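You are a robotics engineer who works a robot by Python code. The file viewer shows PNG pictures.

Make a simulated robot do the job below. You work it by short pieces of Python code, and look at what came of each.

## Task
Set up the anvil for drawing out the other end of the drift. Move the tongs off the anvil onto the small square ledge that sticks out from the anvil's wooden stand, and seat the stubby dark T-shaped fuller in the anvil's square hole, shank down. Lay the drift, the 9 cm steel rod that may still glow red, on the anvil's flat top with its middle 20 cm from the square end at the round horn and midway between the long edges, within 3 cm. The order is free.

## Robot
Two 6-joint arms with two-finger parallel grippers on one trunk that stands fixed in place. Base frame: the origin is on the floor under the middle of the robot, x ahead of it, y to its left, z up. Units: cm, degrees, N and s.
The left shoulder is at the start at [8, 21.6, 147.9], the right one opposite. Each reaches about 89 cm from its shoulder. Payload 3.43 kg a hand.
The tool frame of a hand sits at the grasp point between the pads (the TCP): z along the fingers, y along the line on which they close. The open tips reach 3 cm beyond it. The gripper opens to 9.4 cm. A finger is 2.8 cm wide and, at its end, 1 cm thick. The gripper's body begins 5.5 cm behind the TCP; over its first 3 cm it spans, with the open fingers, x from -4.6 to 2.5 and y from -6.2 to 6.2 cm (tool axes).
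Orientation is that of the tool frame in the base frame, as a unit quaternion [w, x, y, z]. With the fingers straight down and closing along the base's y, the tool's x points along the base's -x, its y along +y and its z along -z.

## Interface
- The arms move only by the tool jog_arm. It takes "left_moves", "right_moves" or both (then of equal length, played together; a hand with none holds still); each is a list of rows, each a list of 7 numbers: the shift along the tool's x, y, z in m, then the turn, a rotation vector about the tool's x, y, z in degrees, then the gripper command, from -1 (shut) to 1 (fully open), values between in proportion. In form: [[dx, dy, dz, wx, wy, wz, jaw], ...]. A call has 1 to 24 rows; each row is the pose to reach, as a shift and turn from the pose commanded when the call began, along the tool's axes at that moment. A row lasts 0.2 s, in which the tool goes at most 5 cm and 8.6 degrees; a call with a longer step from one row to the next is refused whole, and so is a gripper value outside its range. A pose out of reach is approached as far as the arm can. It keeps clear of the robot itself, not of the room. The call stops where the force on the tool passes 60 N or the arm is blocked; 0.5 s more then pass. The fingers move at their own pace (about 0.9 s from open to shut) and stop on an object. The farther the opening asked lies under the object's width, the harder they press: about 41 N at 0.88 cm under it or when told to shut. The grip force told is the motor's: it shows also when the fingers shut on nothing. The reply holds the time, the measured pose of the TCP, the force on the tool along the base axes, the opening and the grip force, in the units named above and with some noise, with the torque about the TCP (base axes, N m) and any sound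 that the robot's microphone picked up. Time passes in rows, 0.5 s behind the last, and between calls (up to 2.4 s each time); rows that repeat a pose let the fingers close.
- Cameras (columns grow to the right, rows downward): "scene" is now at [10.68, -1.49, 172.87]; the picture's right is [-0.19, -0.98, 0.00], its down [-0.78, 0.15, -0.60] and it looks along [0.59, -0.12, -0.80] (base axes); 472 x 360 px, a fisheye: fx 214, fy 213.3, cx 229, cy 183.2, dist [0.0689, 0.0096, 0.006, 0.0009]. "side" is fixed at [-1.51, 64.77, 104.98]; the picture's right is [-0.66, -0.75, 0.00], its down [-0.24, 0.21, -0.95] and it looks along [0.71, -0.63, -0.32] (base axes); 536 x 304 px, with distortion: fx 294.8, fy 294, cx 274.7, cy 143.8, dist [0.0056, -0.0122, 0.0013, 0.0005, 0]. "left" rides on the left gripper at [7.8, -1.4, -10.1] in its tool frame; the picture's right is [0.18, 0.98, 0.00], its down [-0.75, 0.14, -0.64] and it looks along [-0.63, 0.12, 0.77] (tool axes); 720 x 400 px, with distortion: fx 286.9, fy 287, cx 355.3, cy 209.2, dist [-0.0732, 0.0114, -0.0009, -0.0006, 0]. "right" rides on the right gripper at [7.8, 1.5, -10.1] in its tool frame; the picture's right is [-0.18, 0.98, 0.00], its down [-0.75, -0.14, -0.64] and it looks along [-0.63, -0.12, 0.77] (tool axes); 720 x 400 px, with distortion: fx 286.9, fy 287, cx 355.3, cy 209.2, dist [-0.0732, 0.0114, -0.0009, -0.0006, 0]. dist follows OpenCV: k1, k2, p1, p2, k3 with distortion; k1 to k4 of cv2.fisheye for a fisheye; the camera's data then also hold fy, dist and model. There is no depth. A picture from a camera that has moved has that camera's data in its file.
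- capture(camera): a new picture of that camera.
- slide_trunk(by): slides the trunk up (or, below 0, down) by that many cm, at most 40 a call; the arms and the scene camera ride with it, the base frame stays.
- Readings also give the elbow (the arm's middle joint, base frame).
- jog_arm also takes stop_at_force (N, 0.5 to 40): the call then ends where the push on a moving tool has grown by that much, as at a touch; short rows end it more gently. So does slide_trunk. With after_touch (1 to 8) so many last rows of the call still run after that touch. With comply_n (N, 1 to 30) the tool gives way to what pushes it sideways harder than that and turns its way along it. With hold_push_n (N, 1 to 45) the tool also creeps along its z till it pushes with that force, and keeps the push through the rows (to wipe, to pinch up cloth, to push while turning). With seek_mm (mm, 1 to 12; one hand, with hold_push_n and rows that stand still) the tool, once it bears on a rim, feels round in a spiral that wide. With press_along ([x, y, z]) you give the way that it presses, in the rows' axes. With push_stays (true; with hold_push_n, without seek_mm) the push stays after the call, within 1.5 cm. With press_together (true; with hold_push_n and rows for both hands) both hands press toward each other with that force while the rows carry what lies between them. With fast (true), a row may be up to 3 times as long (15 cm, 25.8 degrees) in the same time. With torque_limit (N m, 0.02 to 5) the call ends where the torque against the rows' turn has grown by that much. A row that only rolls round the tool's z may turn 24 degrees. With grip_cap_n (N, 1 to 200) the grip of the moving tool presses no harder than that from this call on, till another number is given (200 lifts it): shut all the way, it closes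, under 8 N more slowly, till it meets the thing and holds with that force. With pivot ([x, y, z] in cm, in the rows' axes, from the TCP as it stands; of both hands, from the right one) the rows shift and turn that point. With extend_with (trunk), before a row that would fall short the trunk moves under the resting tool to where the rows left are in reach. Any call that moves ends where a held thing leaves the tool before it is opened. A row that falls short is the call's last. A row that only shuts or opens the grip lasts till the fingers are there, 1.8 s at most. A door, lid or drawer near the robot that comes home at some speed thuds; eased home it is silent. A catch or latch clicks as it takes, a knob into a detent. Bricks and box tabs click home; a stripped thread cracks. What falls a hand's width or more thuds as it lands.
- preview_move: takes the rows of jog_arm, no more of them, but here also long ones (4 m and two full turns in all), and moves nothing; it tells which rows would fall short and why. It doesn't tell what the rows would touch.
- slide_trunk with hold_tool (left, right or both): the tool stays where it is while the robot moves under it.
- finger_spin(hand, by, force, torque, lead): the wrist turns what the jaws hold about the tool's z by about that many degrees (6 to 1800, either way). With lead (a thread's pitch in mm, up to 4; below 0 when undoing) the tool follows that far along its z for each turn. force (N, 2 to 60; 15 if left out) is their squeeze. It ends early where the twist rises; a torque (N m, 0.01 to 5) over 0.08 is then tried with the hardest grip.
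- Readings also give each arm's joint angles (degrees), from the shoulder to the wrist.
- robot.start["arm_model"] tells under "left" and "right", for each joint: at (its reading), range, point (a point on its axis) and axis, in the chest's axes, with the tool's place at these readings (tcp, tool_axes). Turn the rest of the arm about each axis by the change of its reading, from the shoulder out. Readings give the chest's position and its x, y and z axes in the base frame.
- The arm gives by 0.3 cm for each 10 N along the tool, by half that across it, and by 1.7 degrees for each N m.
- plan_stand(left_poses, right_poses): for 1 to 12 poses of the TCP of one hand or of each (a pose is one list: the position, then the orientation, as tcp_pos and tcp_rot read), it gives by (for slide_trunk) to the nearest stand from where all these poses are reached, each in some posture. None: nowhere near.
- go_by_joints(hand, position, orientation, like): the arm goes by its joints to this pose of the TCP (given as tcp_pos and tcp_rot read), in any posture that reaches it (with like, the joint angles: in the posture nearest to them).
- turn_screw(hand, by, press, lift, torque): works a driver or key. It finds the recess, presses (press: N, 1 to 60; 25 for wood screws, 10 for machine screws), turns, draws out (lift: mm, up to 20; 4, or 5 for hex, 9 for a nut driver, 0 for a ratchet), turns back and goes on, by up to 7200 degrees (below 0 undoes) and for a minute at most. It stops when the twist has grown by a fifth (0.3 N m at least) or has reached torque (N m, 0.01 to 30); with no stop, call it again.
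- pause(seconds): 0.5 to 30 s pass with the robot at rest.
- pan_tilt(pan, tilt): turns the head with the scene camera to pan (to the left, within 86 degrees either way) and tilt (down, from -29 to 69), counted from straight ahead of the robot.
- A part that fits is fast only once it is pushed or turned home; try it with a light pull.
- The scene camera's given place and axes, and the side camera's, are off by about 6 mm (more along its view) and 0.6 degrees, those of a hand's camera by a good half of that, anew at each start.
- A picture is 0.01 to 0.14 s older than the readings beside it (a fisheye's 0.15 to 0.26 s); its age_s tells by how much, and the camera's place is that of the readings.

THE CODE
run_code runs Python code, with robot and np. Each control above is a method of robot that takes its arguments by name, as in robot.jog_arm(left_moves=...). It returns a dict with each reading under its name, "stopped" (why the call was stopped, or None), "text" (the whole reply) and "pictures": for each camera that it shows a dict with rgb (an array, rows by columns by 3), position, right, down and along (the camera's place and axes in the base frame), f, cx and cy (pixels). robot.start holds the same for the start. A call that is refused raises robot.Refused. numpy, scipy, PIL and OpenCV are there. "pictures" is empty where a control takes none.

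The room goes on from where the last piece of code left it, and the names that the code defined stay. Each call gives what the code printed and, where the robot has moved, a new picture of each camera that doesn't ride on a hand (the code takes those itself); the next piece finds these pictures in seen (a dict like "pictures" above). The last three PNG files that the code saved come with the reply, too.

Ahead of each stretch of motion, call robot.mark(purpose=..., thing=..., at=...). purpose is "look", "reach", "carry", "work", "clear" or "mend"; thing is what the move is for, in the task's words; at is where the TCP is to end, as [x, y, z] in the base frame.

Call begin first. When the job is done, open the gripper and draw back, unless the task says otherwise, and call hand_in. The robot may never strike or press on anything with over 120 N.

Request:
begin()

```text
The code runs in /workdir/runs/start0.
time_s: 0.0
left_tcp_pos: [54.96, 32.39, 105.85]
left_tcp_rot: [0.001, 0.0, 1.0, 0.0]
left_force: [-0.2, 0.4, -0.2]
left_torque: [0.01, -0.01, -0.02]
left_finger_gap: 9.43
left_grip_force: 0.1
left_joint angles: [13.1, 23.5, 0.0, 91.7, 0.0, -115.2, -13.1]
left_elbow: [25.38, 25.47, 116.24]
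right_tcp_pos: [57.08, -18.67, 102.86]
right_tcp_rot: [0.0, 0.0, 1.0, 0.0]
right_force: [-0.2, 0.3, 0.2]
right_torque: [0.05, 0.03, 0.01]
right_finger_gap: 9.38
right_grip_force: 0.0
right_joint angles: [-3.2, 23.8, 0.0, 85.6, 0.0, -109.4, 3.2]
right_elbow: [26.13, -20.61, 116.09]
trunk travel left (down, up): [-81.1, 2.9]
chest position: [0.02, 0.07, 147.98]
chest axes: [[1.0, 0.0, -0.0003], [0.0, 1.0, 0.0], [0.0003, 0.0, 1.0]]
head pan, tilt: [-11.1, 52.9]
at 0 s; pictures: scene, side
```

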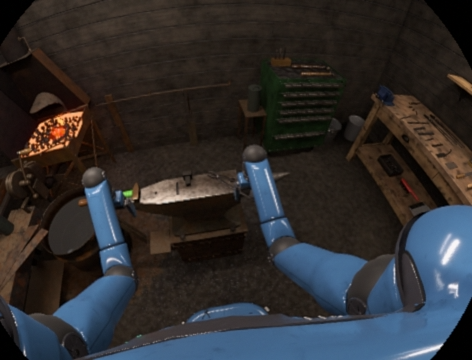

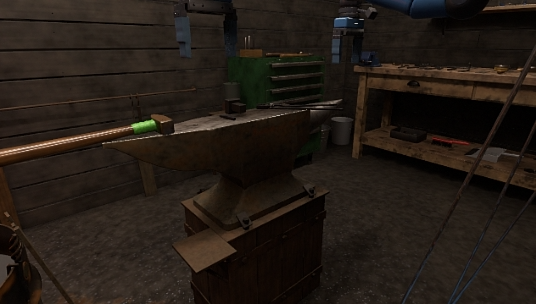

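```python
from PIL import Image
import cv2, json
print(robot.start.keys())
print(robot.start['arm_model'])
P={}
for c in ['scene','side','left','right']:
    r=robot.capture(camera=c)
    P[c]=r['pictures'][c]
    print(c,{k:v for k,v in P[c].items() if k!='rgb'})
def save(p,name,crop=None,s=1,gamma=1.0):
    im=p['rgb'] if isinstance(p,dict) else p
    im=np.asarray(im)
    if crop: im=im[crop[1]:crop[3],crop[0]:crop[2]]
    im=(255*(im/255.)**gamma).astype(np.uint8)
    im=cv2.resize(im,None,fx=s,fy=s,interpolation=cv2.INTER_CUBIC)
    Image.fromarray(im).save(name)
save(P['left'],'l.png',s=2,gamma=0.7)
save(P['right'],'r.png',s=2,gamma=0.7)
save(P['side'],'s.png',crop=(80,40,380,300),s=4,gamma=0.6)
```

```text
dict_keys(['stopped', 'text', 'time_s', 'left_tcp_pos', 'left_tcp_rot', 'left_force', 'left_torque', 'left_finger_gap', 'left_grip_force', 'left_joint angles', 'left_elbow', 'right_tcp_pos', 'right_tcp_rot', 'right_force', 'right_torque', 'right_finger_gap', 'right_grip_force', 'right_joint angles', 'right_elbow', 'trunk travel left (down, up)', 'chest position', 'chest axes', 'head pan, tilt', 'pictures', 'arm_model'])
{'left': {'at': [13.1, 23.51, 0.0, 91.7, 0.0, -115.17, -13.1], 'range': [[-107.0, 107.0], [-66.0, 124.0], [0.0, 0.0], [2.0, 147.0], [-164.0, 164.0], [-115.0, 115.0], [-172.0, 172.0]], 'point': [[7.96, 21.56, 10.21], [7.96, 21.56, 0.02], [12.19, 22.54, -9.95], [25.36, 25.6, -31.73], [35.85, 28.04, -30.75], [54.87, 32.47, -21.54], [54.88, 32.47, -28.54]], 'axis': [[-0.0003, 0.0, 1.0], [0.2266, -0.974, 0.0], [0.0, 0.0, 0.0], [0.2266, -0.974, 0.0], [-0.8811, -0.205, -0.4263], [0.2266, -0.974, 0.0], [-0.0011, -0.0003, 1.0]], 'slides': [False, False, False, False, False, False, False], 'tcp': [54.89, 32.48, -42.04], 'tool_axes': [[-1.0, 0.0, -0.0011],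 [0.0, 1.0, 0.0003], [0.0011, 0.0003, -1.0]]}, 'right': {'at': [-3.22, 23.79, 0.0, 85.61, 0.0, -109.39, 3.22], 'range': [[-107.0, 107.0], [-66.0, 124.0], [0.0, 0.0], [2.0, 147.0], [-164.0, 164.0], [-115.0, 115.0], [-172.0, 172.0]], 'point': [[7.96, -21.57, 10.21], [7.96, -21.57, 0.02], [12.34, -21.32, -9.93], [25.95, -20.55, -31.64], [36.74, -19.95, -31.76], [57.08, -18.8, -24.58], [57.08, -18.8, -31.58]], 'axis': [[0.0003, 0.0, -1.0], [0.0562, -0.9984, 0.0], [0.0, 0.0, 0.0], [0.0562, -0.9984, 0.0], [0.9417, 0.053, 0.3324], [0.0562, -0.9984, 0.0], [0.0004, 0.0, -1.0]], 'slides': [False, False, False, False, False, False, False], 'tcp': [57.09, -18.8, -45.08], 'tool_axes': [[-1.0, 0.0, -0.0004], [0.0, 1.0, 0.0], [0.0004, 0.0, -1.0]]}}
scene {'position': array([ 10.68,  -1.49, 172.87]), 'right': array([-1.927e-01, -9.813e-01,  1.000e-04]), 'down': array([-0.7825,  0.1536, -0.6033]), 'along': array([ 0.592 , -0.1163, -0.7975]), 'f': 214.0, 'cx': 229.0, 'cy': 183.2, 'fy': 213.3, 'dist': array([0.0689, 0.0096, 0.006 , 0.0009]), 'model': 'fisheye', 'age_s': 0.157}
side {'position': array([ -1.51,  64.77, 104.98]), 'right': array([-0.6647, -0.7471,  0.    ]), 'down': array([-0.2383,  0.212 , -0.9478]), 'along': array([ 0.7081, -0.63  , -0.319 ]), 'f': 294.8, 'cx': 274.7, 'cy': 143.8, 'fy': 294.0, 'dist': array([ 0.0056, -0.0122,  0.0013,  0.0005,  0.    ]), 'model': 'radial', 'age_s': 0.032}
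left {'position': array([ 47.34,  30.99, 115.81]), 'right': array([-0.184 ,  0.9829,  0.0012]), 'down': array([0.7528, 0.1401, 0.6431]), 'along': array([ 0.632 ,  0.1192, -0.7658]), 'f': 286.9, 'cx': 355.3, 'cy': 209.2, 'fy': 287.0, 'dist': array([-0.0732,  0.0114, -0.0009, -0.0006,  0.    ]), 'model': 'radial', 'age_s': 0.038}
right {'position': array([ 49.28, -17.26, 112.74]), 'right': array([1.817e-01, 9.834e-01, 1.000e-04]), 'down': array([ 0.7532, -0.1393,  0.6429]), 'along': array([ 0.6322, -0.1167, -0.766 ]), 'f': 286.9, 'cx': 355.3, 'cy': 209.2, 'fy': 287.0, 'dist': array([-0.0732,  0.0114, -0.0009, -0.0006,  0.    ]), 'model': 'radial', 'age_s': 0.05}
at 0 s; pictures: l.png, r.png, s.png
```

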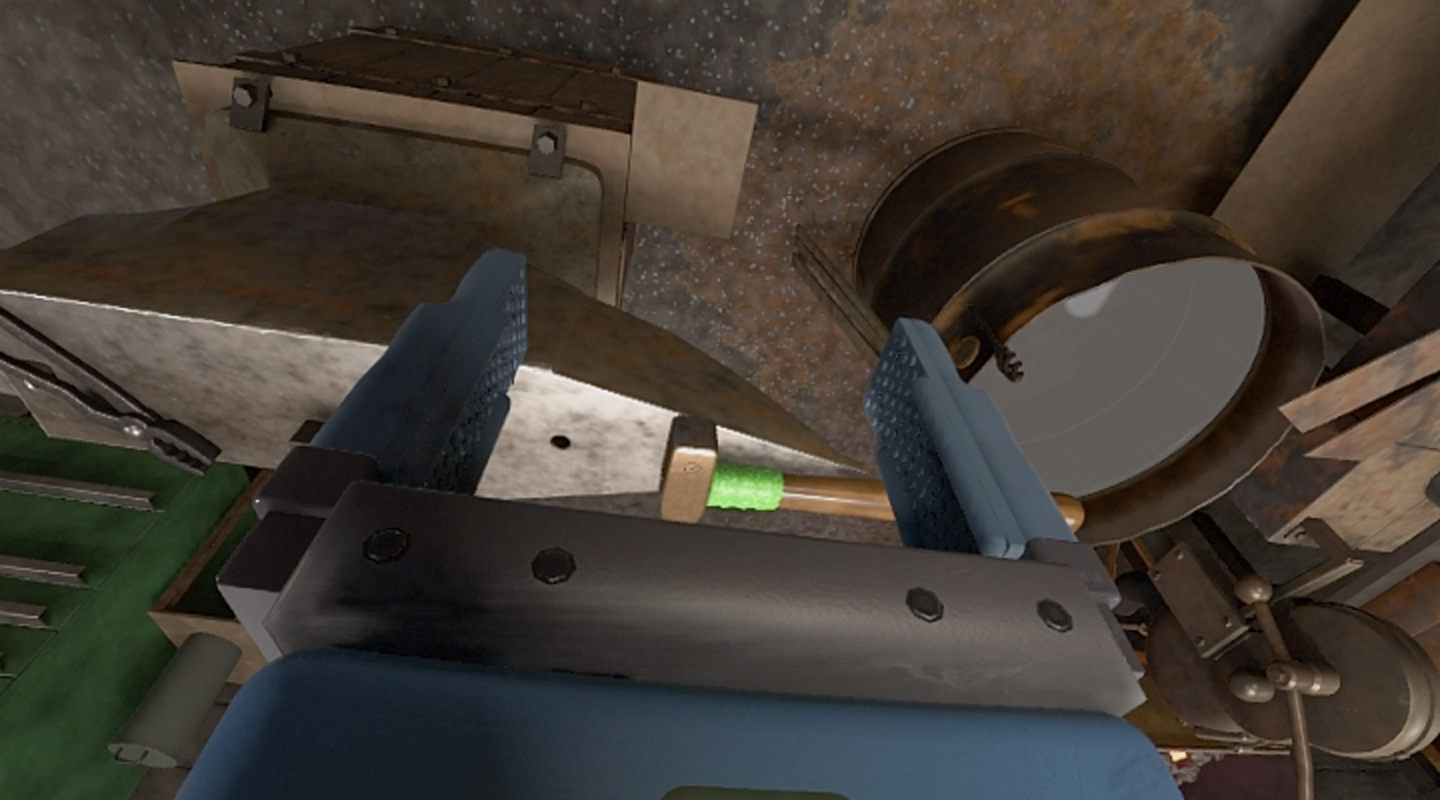

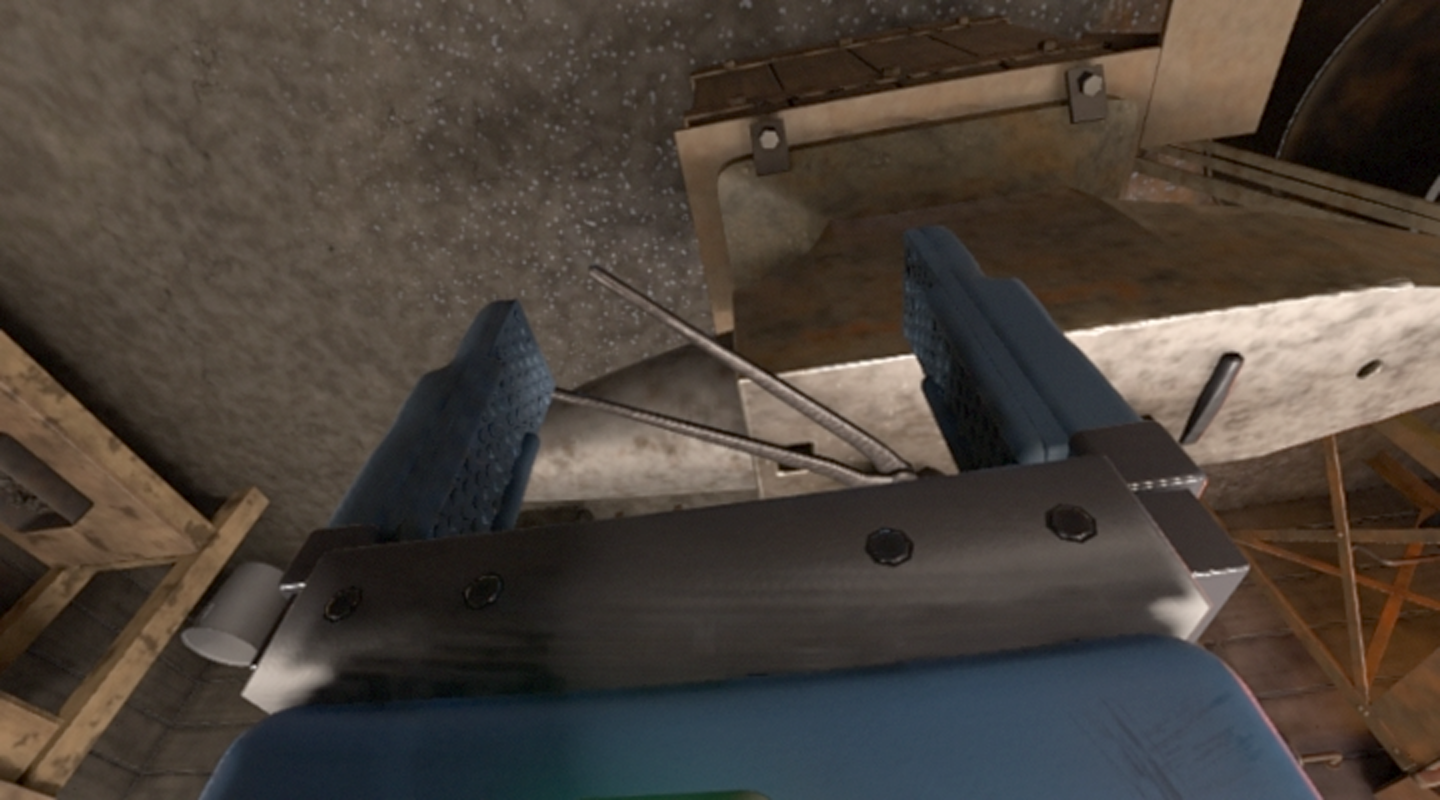

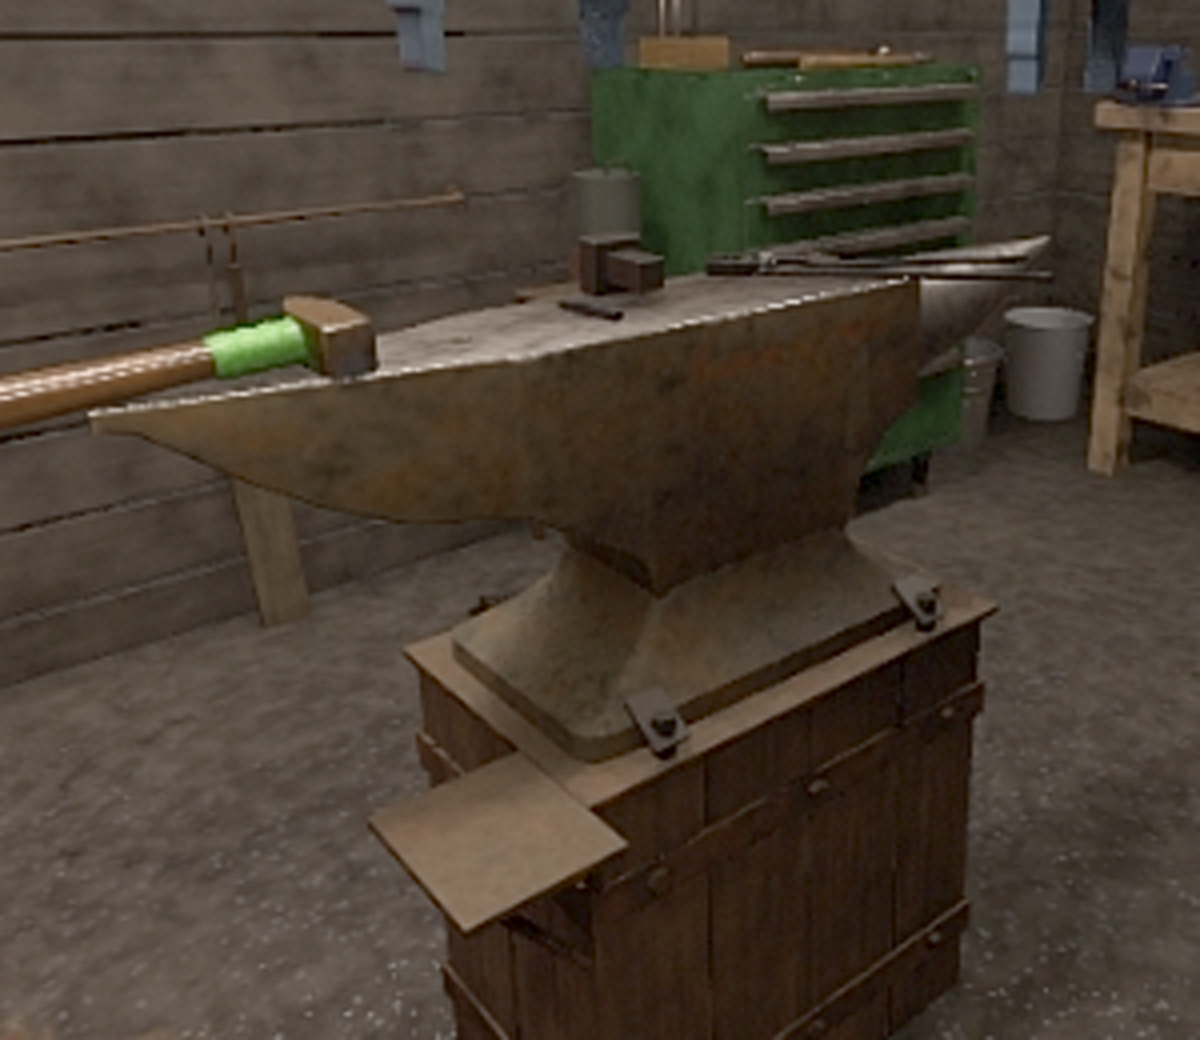

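```python
def ray(p,uv):
    uv=np.array(uv,float).reshape(-1,1,2)
    K=np.array([[p['f'],0,p['cx']],[0,p.get('fy',p['f']),p['cy']],[0,0,1]])
    if p.get('model')=='fisheye':
        n=cv2.fisheye.undistortPoints(uv,K,np.array(p['dist'],float).reshape(4,1))
    else:
        n=cv2.undistortPointsIter(uv,K,np.array(p['dist'],float),None,None,(cv2.TERM_CRITERIA_COUNT|cv2.TERM_CRITERIA_EPS,100,1e-9))
    n=n.reshape(-1,2)
    d=n[:,:1]*p['right']+n[:,1:]*p['down']+p['along']
    d/=np.linalg.norm(d,axis=1,keepdims=True)
    return d[0] if len(d)==1 else d
def proj(p,X):
    X=np.array(X,float).reshape(-1,3)-p['position']
    c=np.stack([X@p['right'],X@p['down'],X@p['along']],1)
    K=np.array([[p['f'],0,p['cx']],[0,p.get('fy',p['f']),p['cy']],[0,0,1]])
    if p.get('model')=='fisheye':
        uv,_=cv2.fisheye.projectPoints(c.reshape(-1,1,3),np.zeros(3),np.zeros(3),K,np.array(p['dist'],float).reshape(4,1))
    else:
        uv,_=cv2.projectPoints(c.reshape(-1,1,3),np.zeros(3),np.zeros(3),K,np.array(p['dist'],float))
    uv=uv.reshape(-1,2)
    return uv[0] if len(uv)==1 else uv
def onz(p,uv,z):
    d=ray(p,uv); o=p['position']
    if d.ndim==1: return o+d*(z-o[2])/d[2]
    return o+d*((z-o[2])/d[:,2])[:,None]
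def tri(obs):
    A=np.zeros((3,3));b=np.zeros(3)
    for p,uv in obs:
        d=ray(p,uv);M=np.eye(3)-np.outer(d,d);A+=M;b+=M@p['position']
    X=np.linalg.solve(A,b)
    return X,[np.round(proj(p,X)-uv,1).tolist() for p,uv in obs]
def avg(cam,n=8):
    ps=[robot.capture(camera=cam)['pictures'][cam] for i in range(n)]
    p=dict(ps[-1]); p['rgb']=np.mean([q['rgb'].astype(float) for q in ps],0)
    for k in ['position','right','down','along']: p[k]=np.mean([q[k] for q in ps],0)
    return p
def zoom(p,name,crop,s,gamma=0.7,grid=10,pts=None,lines=None,gain=1.0):
    im=np.asarray(p['rgb'])[crop[1]:crop[3],crop[0]:crop[2]]
    im=(255*np.clip(gain*im/255.,0,1)**gamma).astype(np.uint8)
    im=np.ascontiguousarray(cv2.resize(im,None,fx=s,fy=s,interpolation=cv2.INTER_CUBIC))
    f=lambda u,v:(int(round((u-crop[0]+0.5)*s-0.5)),int(round((v-crop[1]+0.5)*s-0.5)))
    if grid:
        for u in range((crop[0]//grid+1)*grid,crop[2],grid):
            x=f(u,0)[0]; cv2.line(im,(x,0),(x,8),(255,255,0),1); cv2.putText(im,str(u),(x-12,20),0,0.38,(255,255,0),1)
        for v in range((crop[1]//grid+1)*grid,crop[3],grid):
            y=f(0,v)[1]; cv2.line(im,(0,y),(8,y),(255,255,0),1); cv2.putText(im,str(v),(10,y+4),0,0.38,(255,255,0),1)
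    if pts is not None:
        for X in pts:
            cv2.circle(im,f(*proj(p,X)),3,(255,0,0),1)
    if lines is not None:
        for a,b in lines:
            q=proj(p,np.linspace(a,b,10))
            for i in range(9): cv2.line(im,f(*q[i]),f(*q[i+1]),(0,255,0),1,cv2.LINE_AA)
    Image.fromarray(im).save(name)
P0={c:avg(c) for c in ['scene','side','left','right']}
zoom(P0['scene'],'a.png',(110,150,300,275),8)
zoom(P0['side'],'b.png',(200,80,350,135),10,gamma=0.6)
zoom(P0['right'],'c.png',(260,110,720,270),3.3,grid=20)
```

```text
at 0 s; pictures: a.png, b.png, c.png
```

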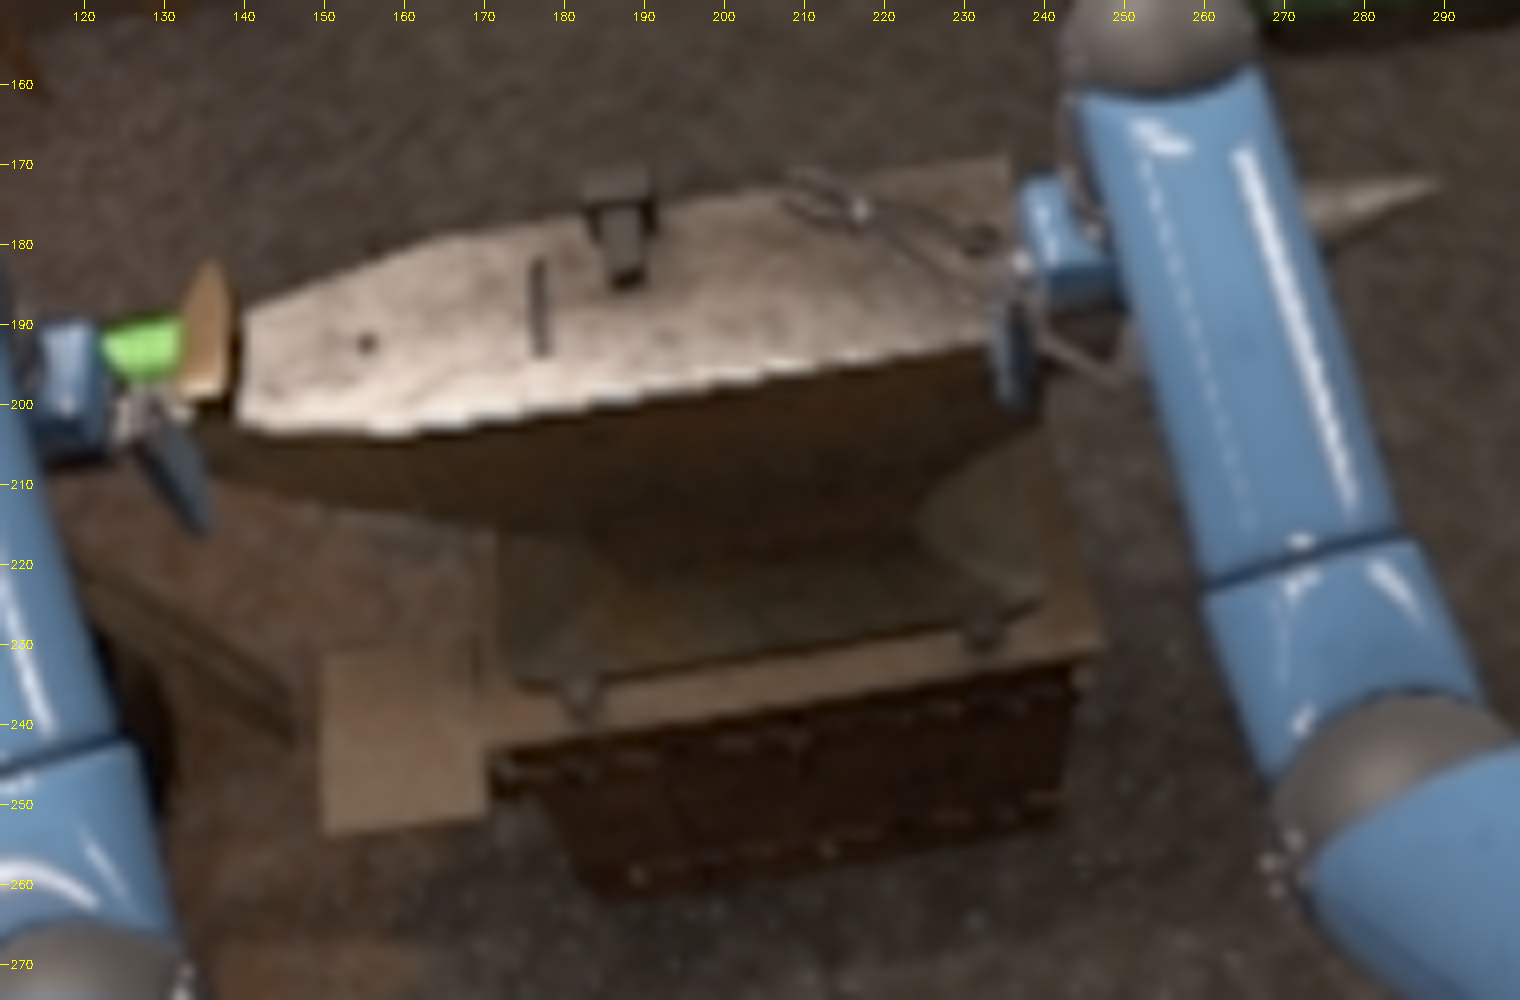

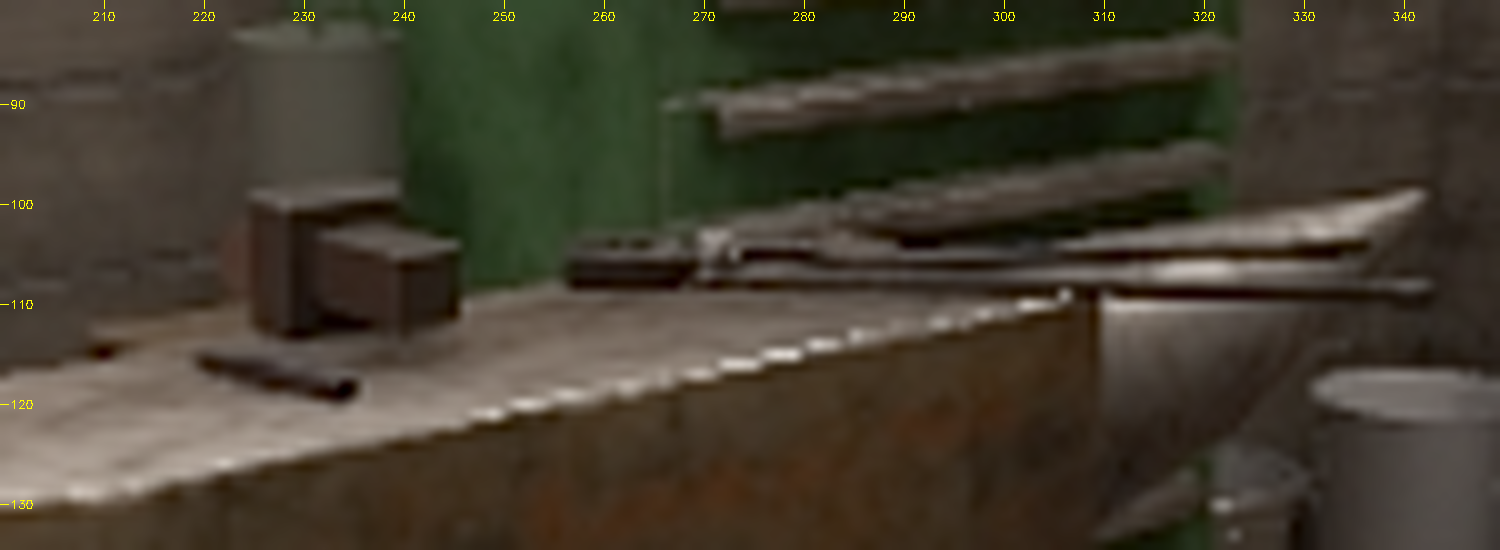

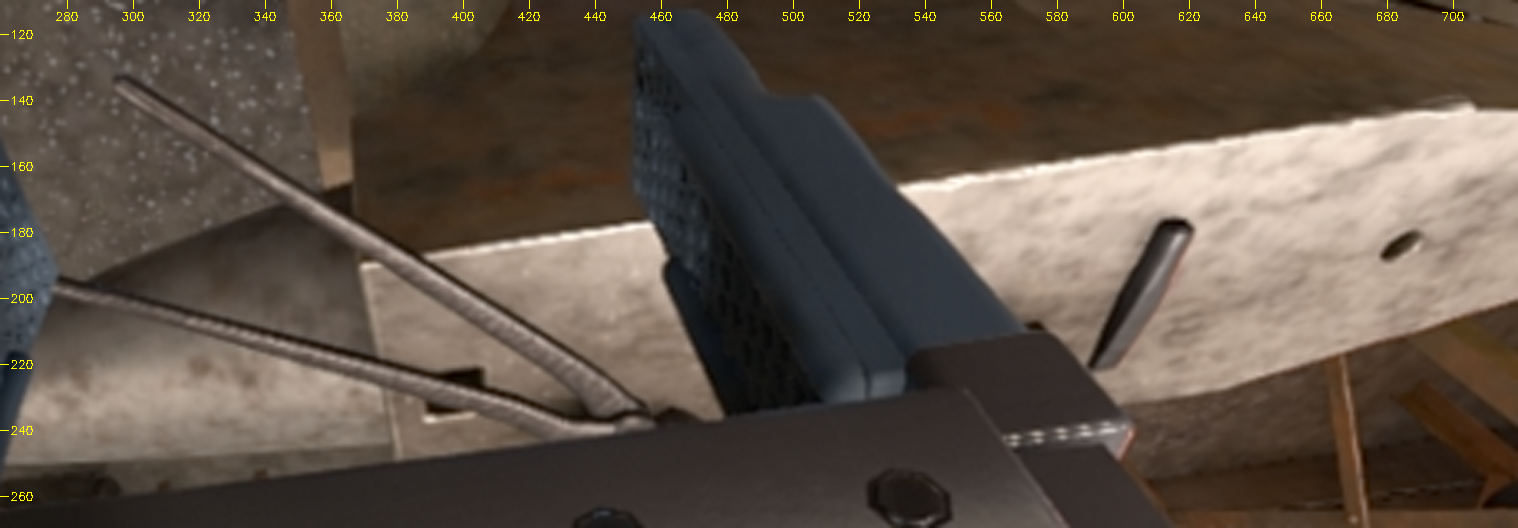

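```python
zoom(P0['left'],'a.png',(0,130,340,270),4.5,grid=20)
zoom(P0['left'],'b.png',(60,0,420,160),4.2,grid=20)
zoom(P0['side'],'c.png',(160,170,340,285),8,gamma=0.55)
```

```text
at 0 s; pictures: a.png, b.png, c.png
```

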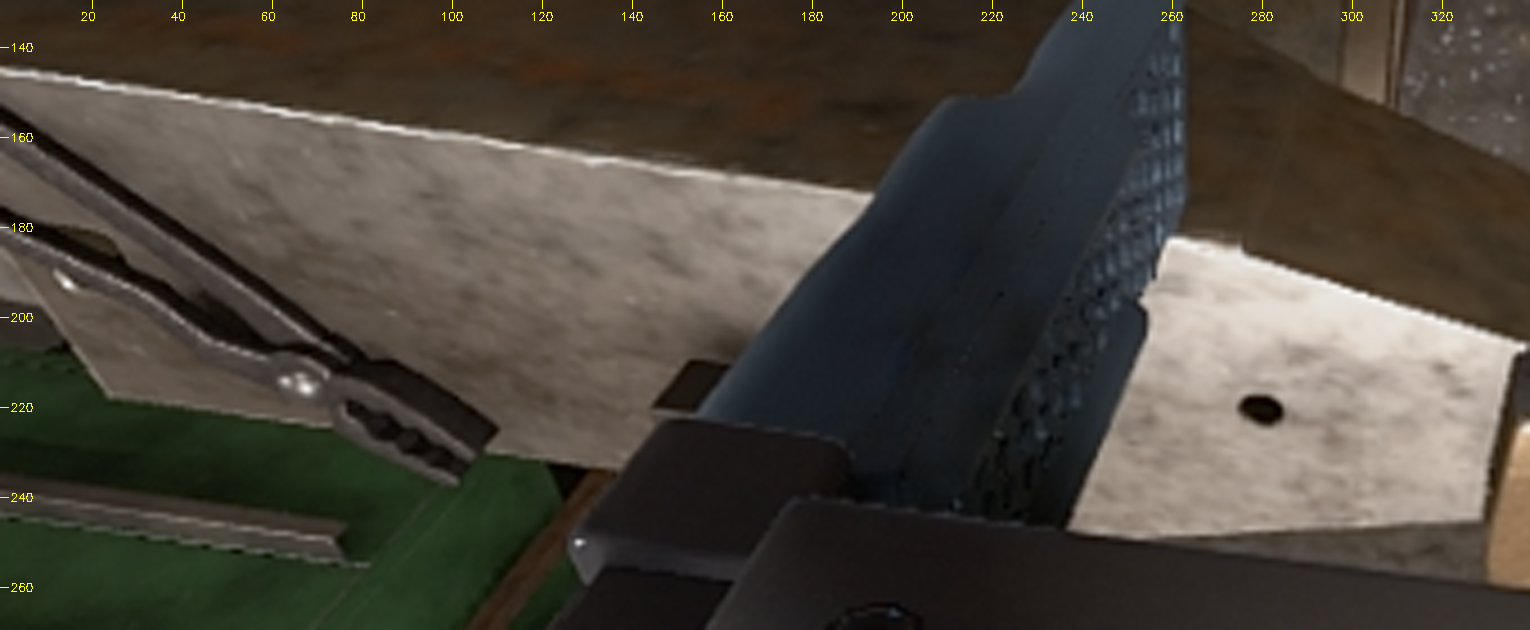

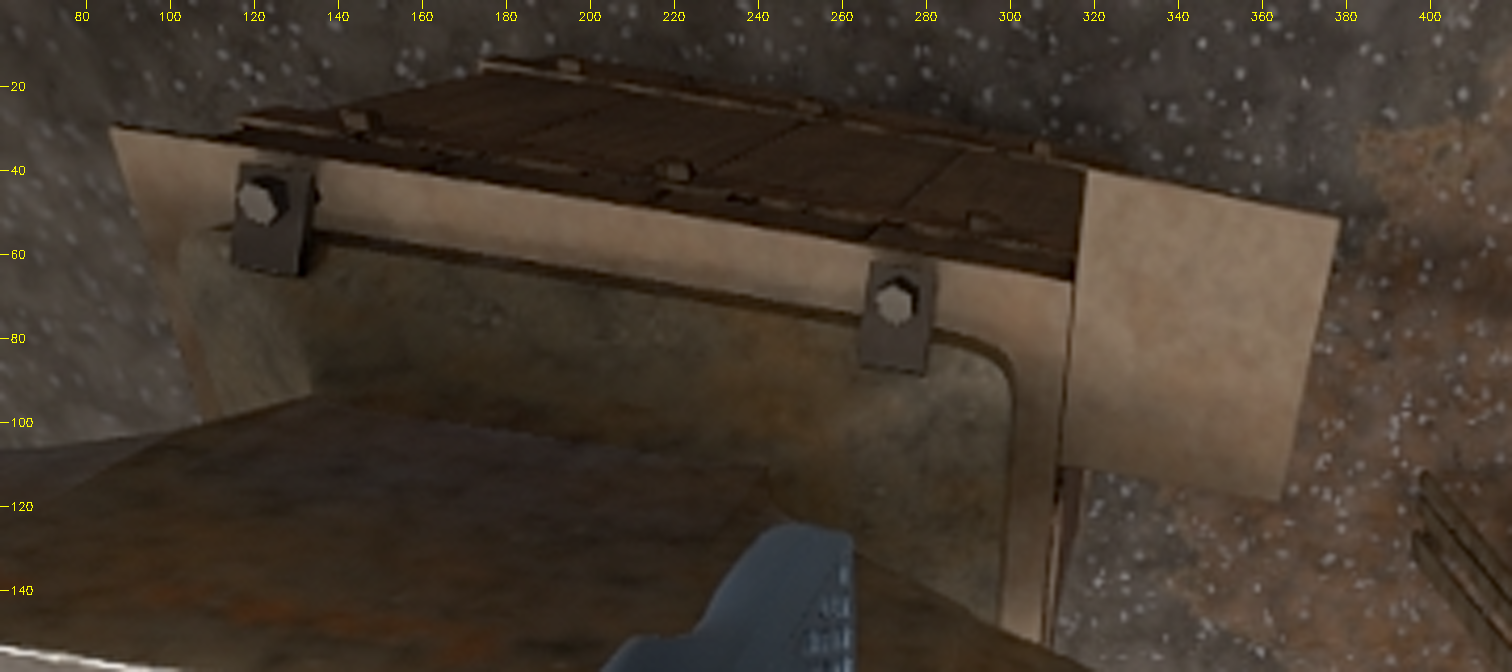

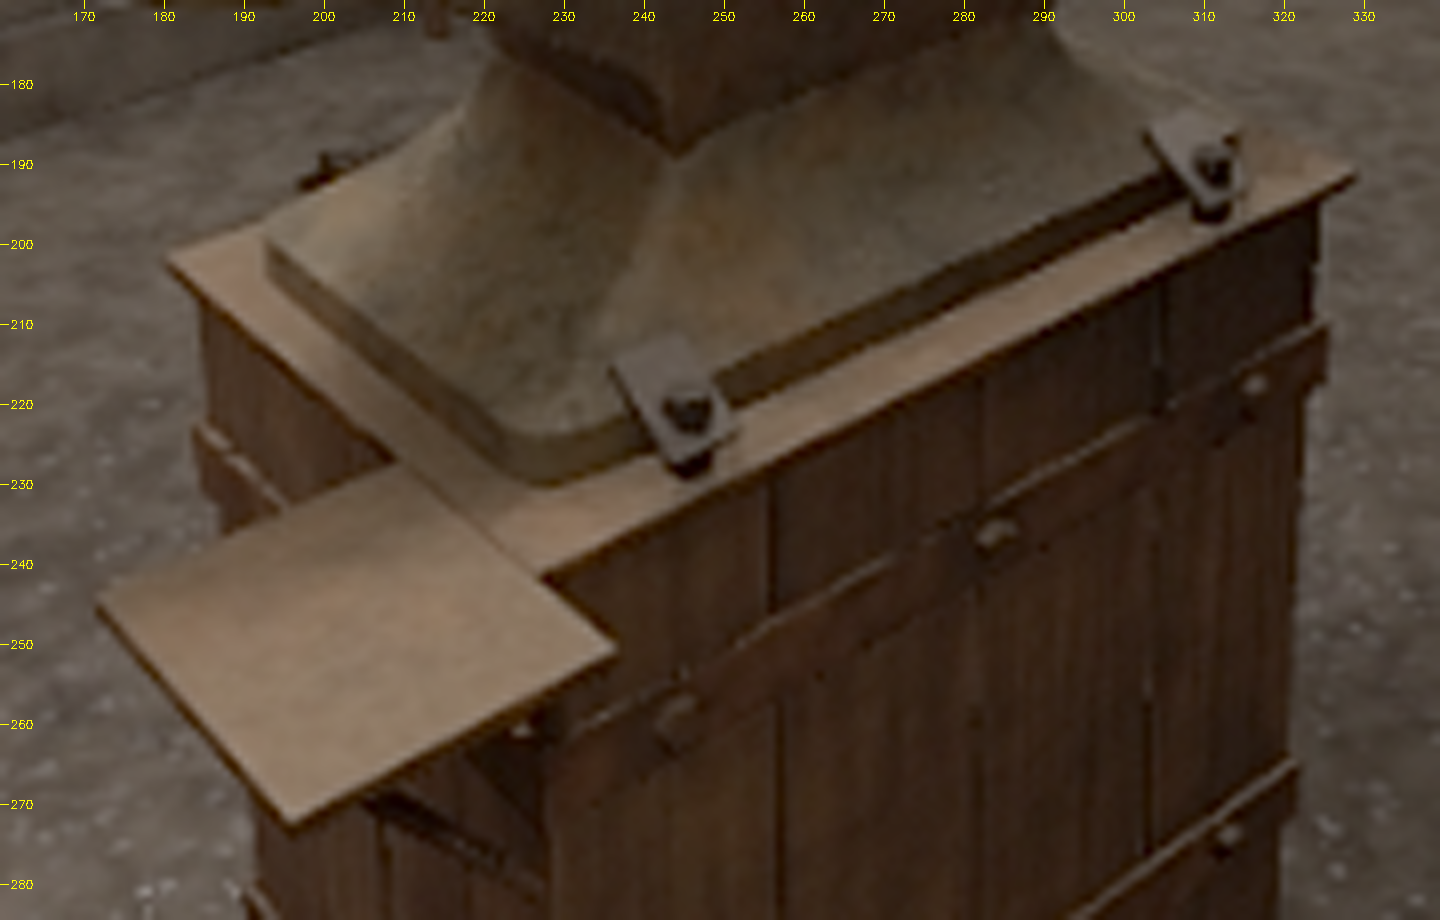

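```python
zoom(P0['right'],'a.png',(320,0,680,110),4.2,grid=20)
zoom(P0['right'],'b.png',(360,170,480,260),12,grid=10)
zoom(P0['side'],'c.png',(0,90,240,200),6,gamma=0.55)
```

```text
at 0 s; pictures: a.png, b.png, c.png
```

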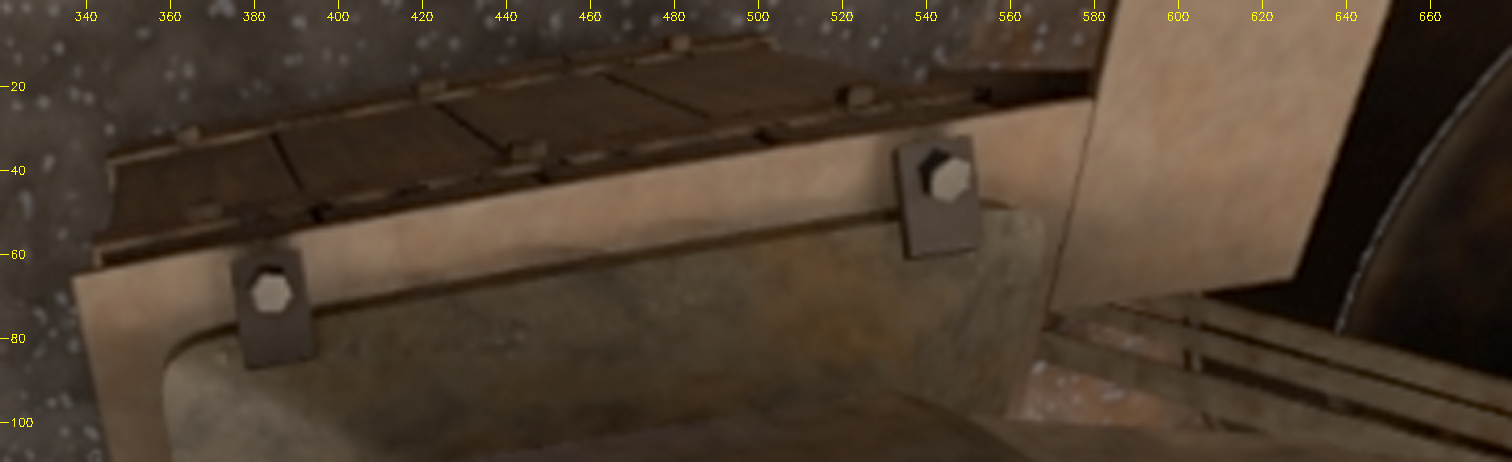

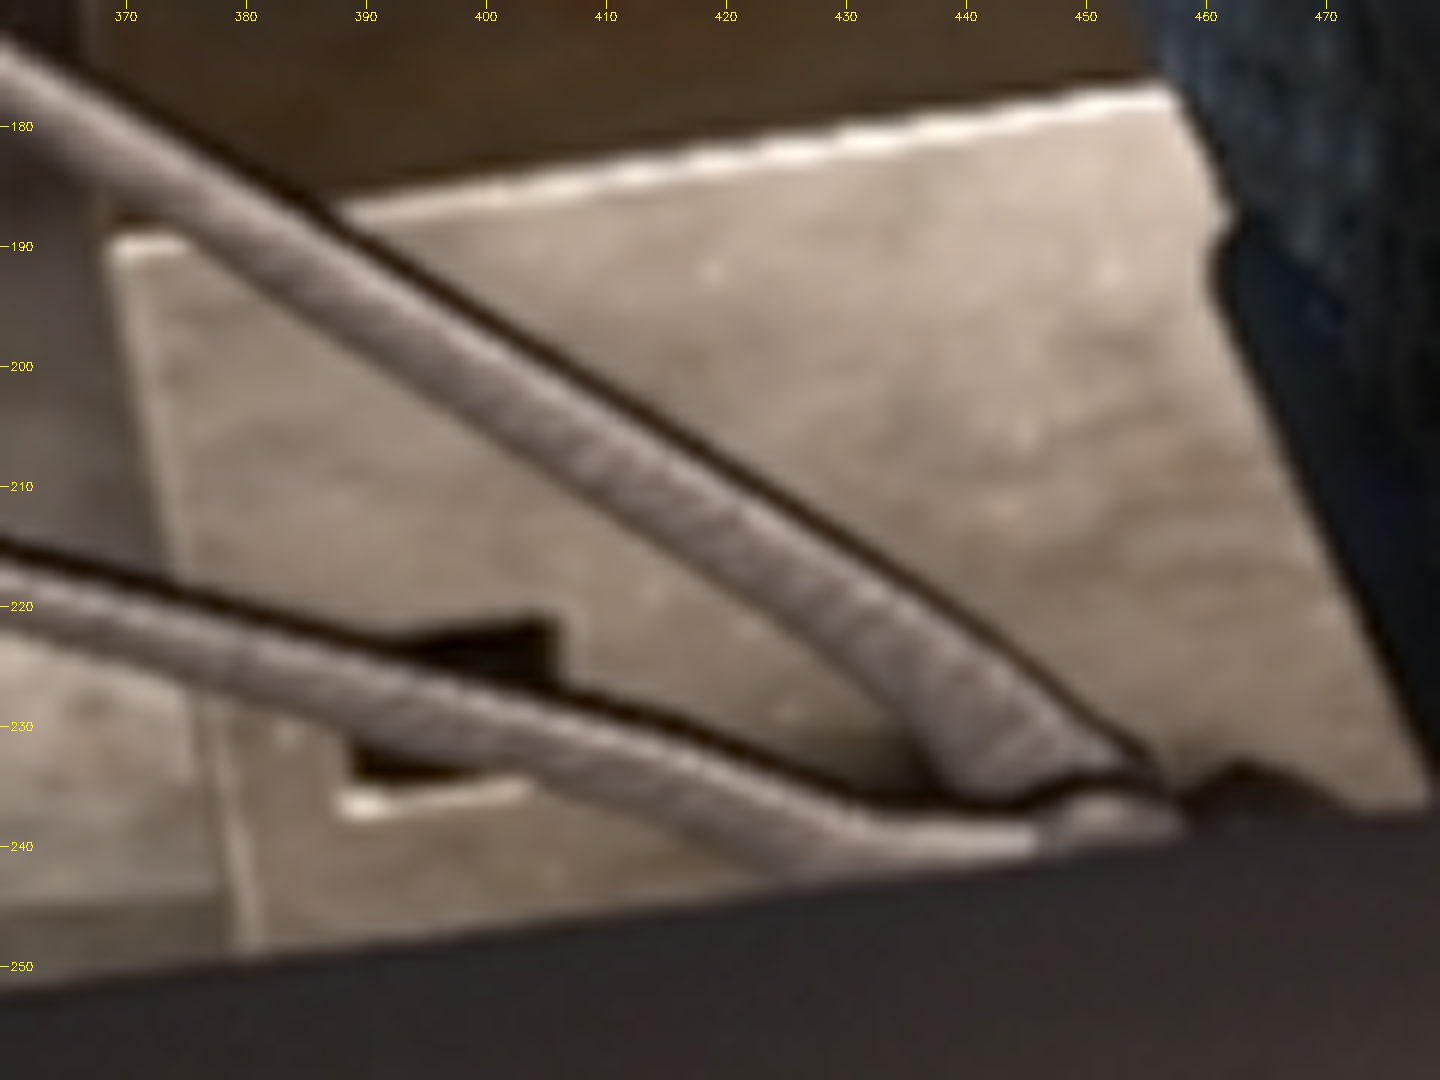

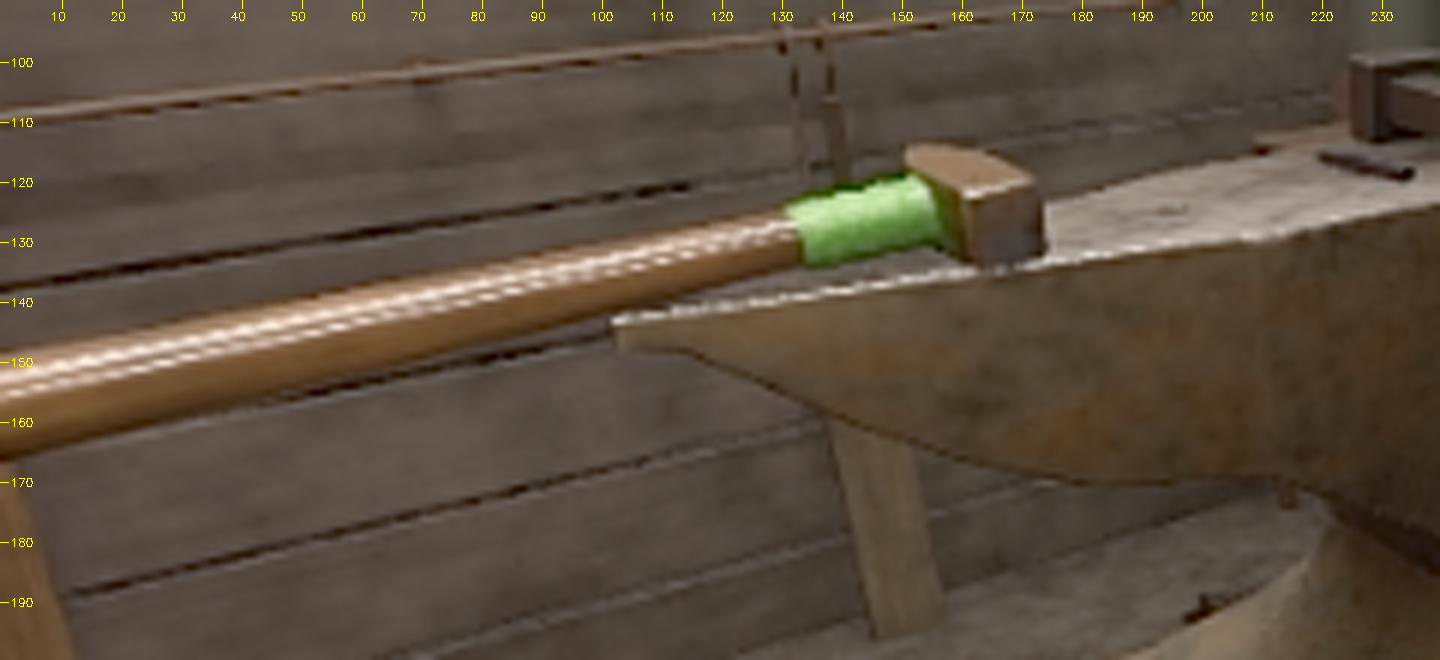

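```python
from scipy.spatial.transform import Rotation as Rot
from scipy.optimize import least_squares
np.set_printoptions(precision=2,suppress=True,linewidth=160)
O={
'prit':dict(left=(279.7,220.4),right=(684.3,183.7),scene=(155.2,192.3)),
'boltA':dict(left=(121,47.6),right=(384,69),side=(311,188.3)),
'boltB':dict(left=(272.7,70.8),right=(545.5,41.7),side=(245.3,218.8)),
'stNR':dict(left=(85.7,29.7),right=(336.8,66),side=(329.3,191),scene=(247.3,230.8)),
'stNL':dict(left=(314.5,66.3),right=(579.5,22.8),side=(227,241.2),scene=(169.7,243.2)),
'leNR':dict(left=(318.3,40),side=(236.7,250.5),scene=(170.3,251.7)),
'leNL':dict(left=(378.5,51.5),side=(195.7,272.3),scene=(150,253.8)),
'leFL':dict(left=(364,118.5),right=(627.3,65.5),side=(171.5,244.6),scene=(149.6,231.5)),
'leFR':dict(left=(312,110.3),right=(569.5,73.5),side=(208.8,227.2)),
'anNR':dict(right=(368.5,189.3),side=(309.5,108.5)),
'anFR':dict(left=(23.5,217.8),scene=(235.7,169)),
'rivet':dict(left=(65.5,214),right=(451.5,239),scene=(217,175.6),side=(271,103)),
'rein1':dict(right=(295,133.5),side=(342.8,108.5)),
'drN':dict(right=(616,178),side=(234.3,118.3),scene=(177.2,193.8)),
'drF':dict(right=(592,220.5),side=(219.5,115.4),scene=(176.8,181.8)),
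'horn':dict(side=(342.3,99),scene=(289.5,172.3)),
}
for k,v in O.items():
    print(k,*tri([(P0[c],uv) for c,uv in v.items()]))
cams=['scene','side','left','right']
def adj(p,d):
    q=dict(p); A=np.array([p['right'],p['down'],p['along']]).T
    q['position']=p['position']+A@d[:3]
    A2=A@Rot.from_rotvec(np.radians(d[3:])).as_matrix()
    q['right'],q['down'],q['along']=A2.T
    return q
sig={'scene':[.35,.35,.6,.35,.35,.35],'side':[.35,.35,.6,.35,.35,.35],'left':[.2,.2,.35,.2,.2,.2],'right':[.2,.2,.35,.2,.2,.2]}
keys=list(O)
x0=np.concatenate([np.zeros(24)]+[tri([(P0[c],uv) for c,uv in O[k].items()])[0] for k in keys])
def res(x):
    r=[];Q={}
    for i,c in enumerate(cams):
        Q[c]=adj(P0[c],x[6*i:6*i+6]); r+=list(x[6*i:6*i+6]/sig[c])
    for j,k in enumerate(keys):
        for c,uv in O[k].items(): r+=list((proj(Q[c],x[24+3*j:27+3*j])-uv)/0.5)
    return np.array(r)
s=least_squares(res,x0,loss='soft_l1')
D={c:s.x[6*i:6*i+6] for i,c in enumerate(cams)}
Q0={c:adj(P0[c],D[c]) for c in cams}
print(D)
for k,v in O.items():
    print(k,*tri([(Q0[c],uv) for c,uv in v.items()]))
```

```text
prit [79.05 24.89 82.36] [[0.2, -1.7], [0.1, 4.1], [-0.0, 0.6]]
boltA [ 65.51 -14.15  52.26] [[0.4, -2.7], [1.4, 4.1], [1.0, 0.1]]
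boltB [65.38 17.26 52.22] [[1.5, -2.1], [0.2, 3.9], [1.3, 0.0]]
stNR [ 63.97 -23.69  48.37] [[0.2, -3.1], [1.0, 3.2], [0.8, 0.1], [-0.1, -0.3]]
stNL [63.77 25.49 48.81] [[1.5, -2.4], [-0.1, 4.6], [1.1, -0.1], [0.1, 0.2]]
leNR [58.87 25.59 48.27] [[1.0, -1.1], [0.5, 0.3], [0.0, -0.6]]
leNL [58.97 38.52 48.26] [[1.0, 0.2], [0.5, 0.0], [0.1, -0.2]]
leFL [73.67 38.55 48.75] [[1.6, -1.3], [-1.2, 3.7], [1.0, -0.6], [-0.0, 0.6]]
leFR [73.65 25.94 48.82] [[1.6, -2.4], [0.1, 3.9], [1.3, 0.1]]
anNR [ 72.42 -19.4   81.59] [[2.3, 2.9], [1.1, 0.7]]
anFR [ 88.04 -20.46  81.44] [[-0.1, -1.4], [-0.2, -0.4]]
rivet [82.85 -8.82 83.64] [[1.1, -2.1], [-0.1, 6.3], [-0.5, 0.6], [0.8, 0.5]]
rein1 [ 62.34 -26.44  82.37] [[2.1, 2.1], [0.9, 0.2]]
drN [75.63 13.23 82.68] [[-1.2, 3.1], [0.5, 0.0], [-0.4, 0.7]]
drF [84.2 13.3 82. ] [[-0.9, 3.3], [0.9, 0.4], [-0.7, 0.6]]
horn [ 80.18 -50.47  80.82] [[0.3, 0.1], [-0.2, -0.2]]
{'scene': array([-0.06,  0.11,  0.1 , -0.01,  0.01, -0.14]), 'side': array([ 0.15, -0.06, -0.02, -0.14,  0.12,  0.03]), 'left': array([ 0.08, -0.15, -0.12,  0.15,  0.08,  0.22]), 'right': array([-0.  ,  0.33,  0.25, -0.36, -0.11,  0.05])}
prit [79.39 24.93 81.98] [[0.1, 0.3], [0.1, 0.1], [0.1, 0.1]]
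boltA [ 65.67 -14.46  51.77] [[-0.3, 0.1], [0.4, 0.2], [0.2, 0.2]]
boltB [65.58 17.12 51.83] [[0.1, 0.4], [0.2, -0.1], [0.3, 0.1]]
stNR [ 64.07 -23.96  47.89] [[-0.1, -0.3], [0.4, -0.8], [-0.1, 0.2], [0.1, -0.4]]
stNL [63.93 25.44 48.39] [[0.2, -0.2], [0.5, 0.1], [-0.0, 0.1], [0.2, -0.1]]
leNR [58.51 25.61 48.26] [[-0.1, -0.9], [0.1, 0.3], [-0.1, -0.4]]
leNL [58.61 38.52 48.32] [[-0.1, 0.2], [0.1, 0.0], [-0.1, 0.0]]
leFL [73.88 38.53 48.34] [[0.2, 0.4], [-0.4, -0.2], [-0.2, -0.4], [0.1, 0.2]]
leFR [73.93 25.82 48.39] [[0.1, -0.2], [0.1, 0.5], [0.2, 0.1]]
anNR [ 72.74 -19.81  81.47] [[0.3, 0.4], [0.1, 0.1]]
anFR [ 87.84 -20.43  81.22] [[0.0, -0.3], [-0.0, -0.1]]
rivet [82.85 -8.99 83.53] [[0.2, -0.1], [-0.2, 2.0], [-0.1, 0.4], [0.1, 0.2]]
rein1 [ 62.68 -26.91  82.12] [[-0.6, -0.6], [-0.2, -0.0]]
drN [75.78 13.01 82.59] [[-1.0, -0.7], [-0.4, -0.5], [-0.0, 0.1]]
drF [84.33 13.08 81.94] [[-0.7, -0.0], [0.1, -0.1], [-0.2, 0.0]]
horn [ 79.98 -50.55  80.65] [[-0.3, -0.1], [0.2, 0.2]]
at 0 s; pictures: none, as the robot has not moved
```

```python
def ortho(p,name,xr,yr,z,s=25,gamma=0.7,pts=None,grid=2,gain=1.0,ret=False):
    xs=np.arange(xr[1],xr[0],-1/s); ys=np.arange(yr[1],yr[0],-1/s)
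    X,Y=np.meshgrid(xs,ys,indexing='ij')
    W=np.stack([X.ravel(),Y.ravel(),np.full(X.size,z)],1)-p['position']
    a=W@p['right']/(W@p['along']); b=W@p['down']/(W@p['along']); k=p['dist']
    r2=a*a+b*b
    if p.get('model')=='fisheye':
        r=np.sqrt(r2);t=np.arctan(r);td=t*(1+k[0]*t**2+k[1]*t**4+k[2]*t**6+k[3]*t**8);a2=a*td/r;b2=b*td/r
    else:
        f=1+k[0]*r2+k[1]*r2*r2; a2=a*f+2*k[2]*a*b+k[3]*(r2+2*a*a); b2=b*f+k[2]*(r2+2*b*b)+2*k[3]*a*b
    u=(a2*p['f']+p['cx']).reshape(X.shape).astype(np.float32); v=(b2*p['fy']+p['cy']).reshape(X.shape).astype(np.float32)
    im=cv2.remap(np.asarray(p['rgb'],np.float32),u,v,cv2.INTER_CUBIC)
    im=np.ascontiguousarray((255*np.clip(gain*im/255,0,1)**gamma).astype(np.uint8))
    for x in range(int(np.ceil(xr[0]/grid))*grid,int(xr[1]),grid):
        r=int((xr[1]-x)*s); cv2.putText(im,str(x),(2,r+4),0,0.4,(255,255,0),1)
        for y in range(int(np.ceil(yr[0]/grid))*grid,int(yr[1]),grid):
            c=int((yr[1]-y)*s); cv2.circle(im,(c,r),1,(0,255,255),-1)
    for y in range(int(np.ceil(yr[0]/grid))*grid,int(yr[1]),grid):
        c=int((yr[1]-y)*s); cv2.putText(im,str(y),(c-10,12),0,0.4,(255,255,0),1)
    if pts is not None:
        for q in pts: cv2.circle(im,(int((yr[1]-q[1])*s),int((xr[1]-q[0])*s)),4,(255,0,0),1)
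    if ret: return im
    Image.fromarray(im).save(name)
ortho(Q0['right'],'a.png',(58,94),(-38,18),82.3)
ortho(Q0['left'],'b.png',(58,94),(-38,18),82.8)
ortho(Q0['scene'],'c.png',(58,94),(-38,18),82.6)
print(onz(Q0['side'],(336.5,104),82.3))
for nm,a,b in [('shank end top L',(239.6,105.6),(185.2,183.3)),('shank end top R',(245.6,104),(189.6,182.8)),('collar near top L',(228.7,100.6),(182.3,174.6)),('collar near top R',(239.7,99),(190.8,173.8))]:
    print(nm,*tri([(Q0['side'],a),(Q0['scene'],b)]))
```

```text
[ 68.93 -31.49  82.3 ]
shank end top L [79.64  8.02 85.36] [[-0.2, -0.1], [0.1, 0.1]]
shank end top R [79.33  5.71 85.65] [[-0.1, -0.1], [0.1, 0.1]]
collar near top L [84.77  9.   86.52] [[-0.4, -0.2], [0.2, 0.2]]
collar near top R [84.45  4.51 86.56] [[-0.2, -0.1], [0.1, 0.1]]
at 0 s; pictures: a.png, b.png, c.png
```

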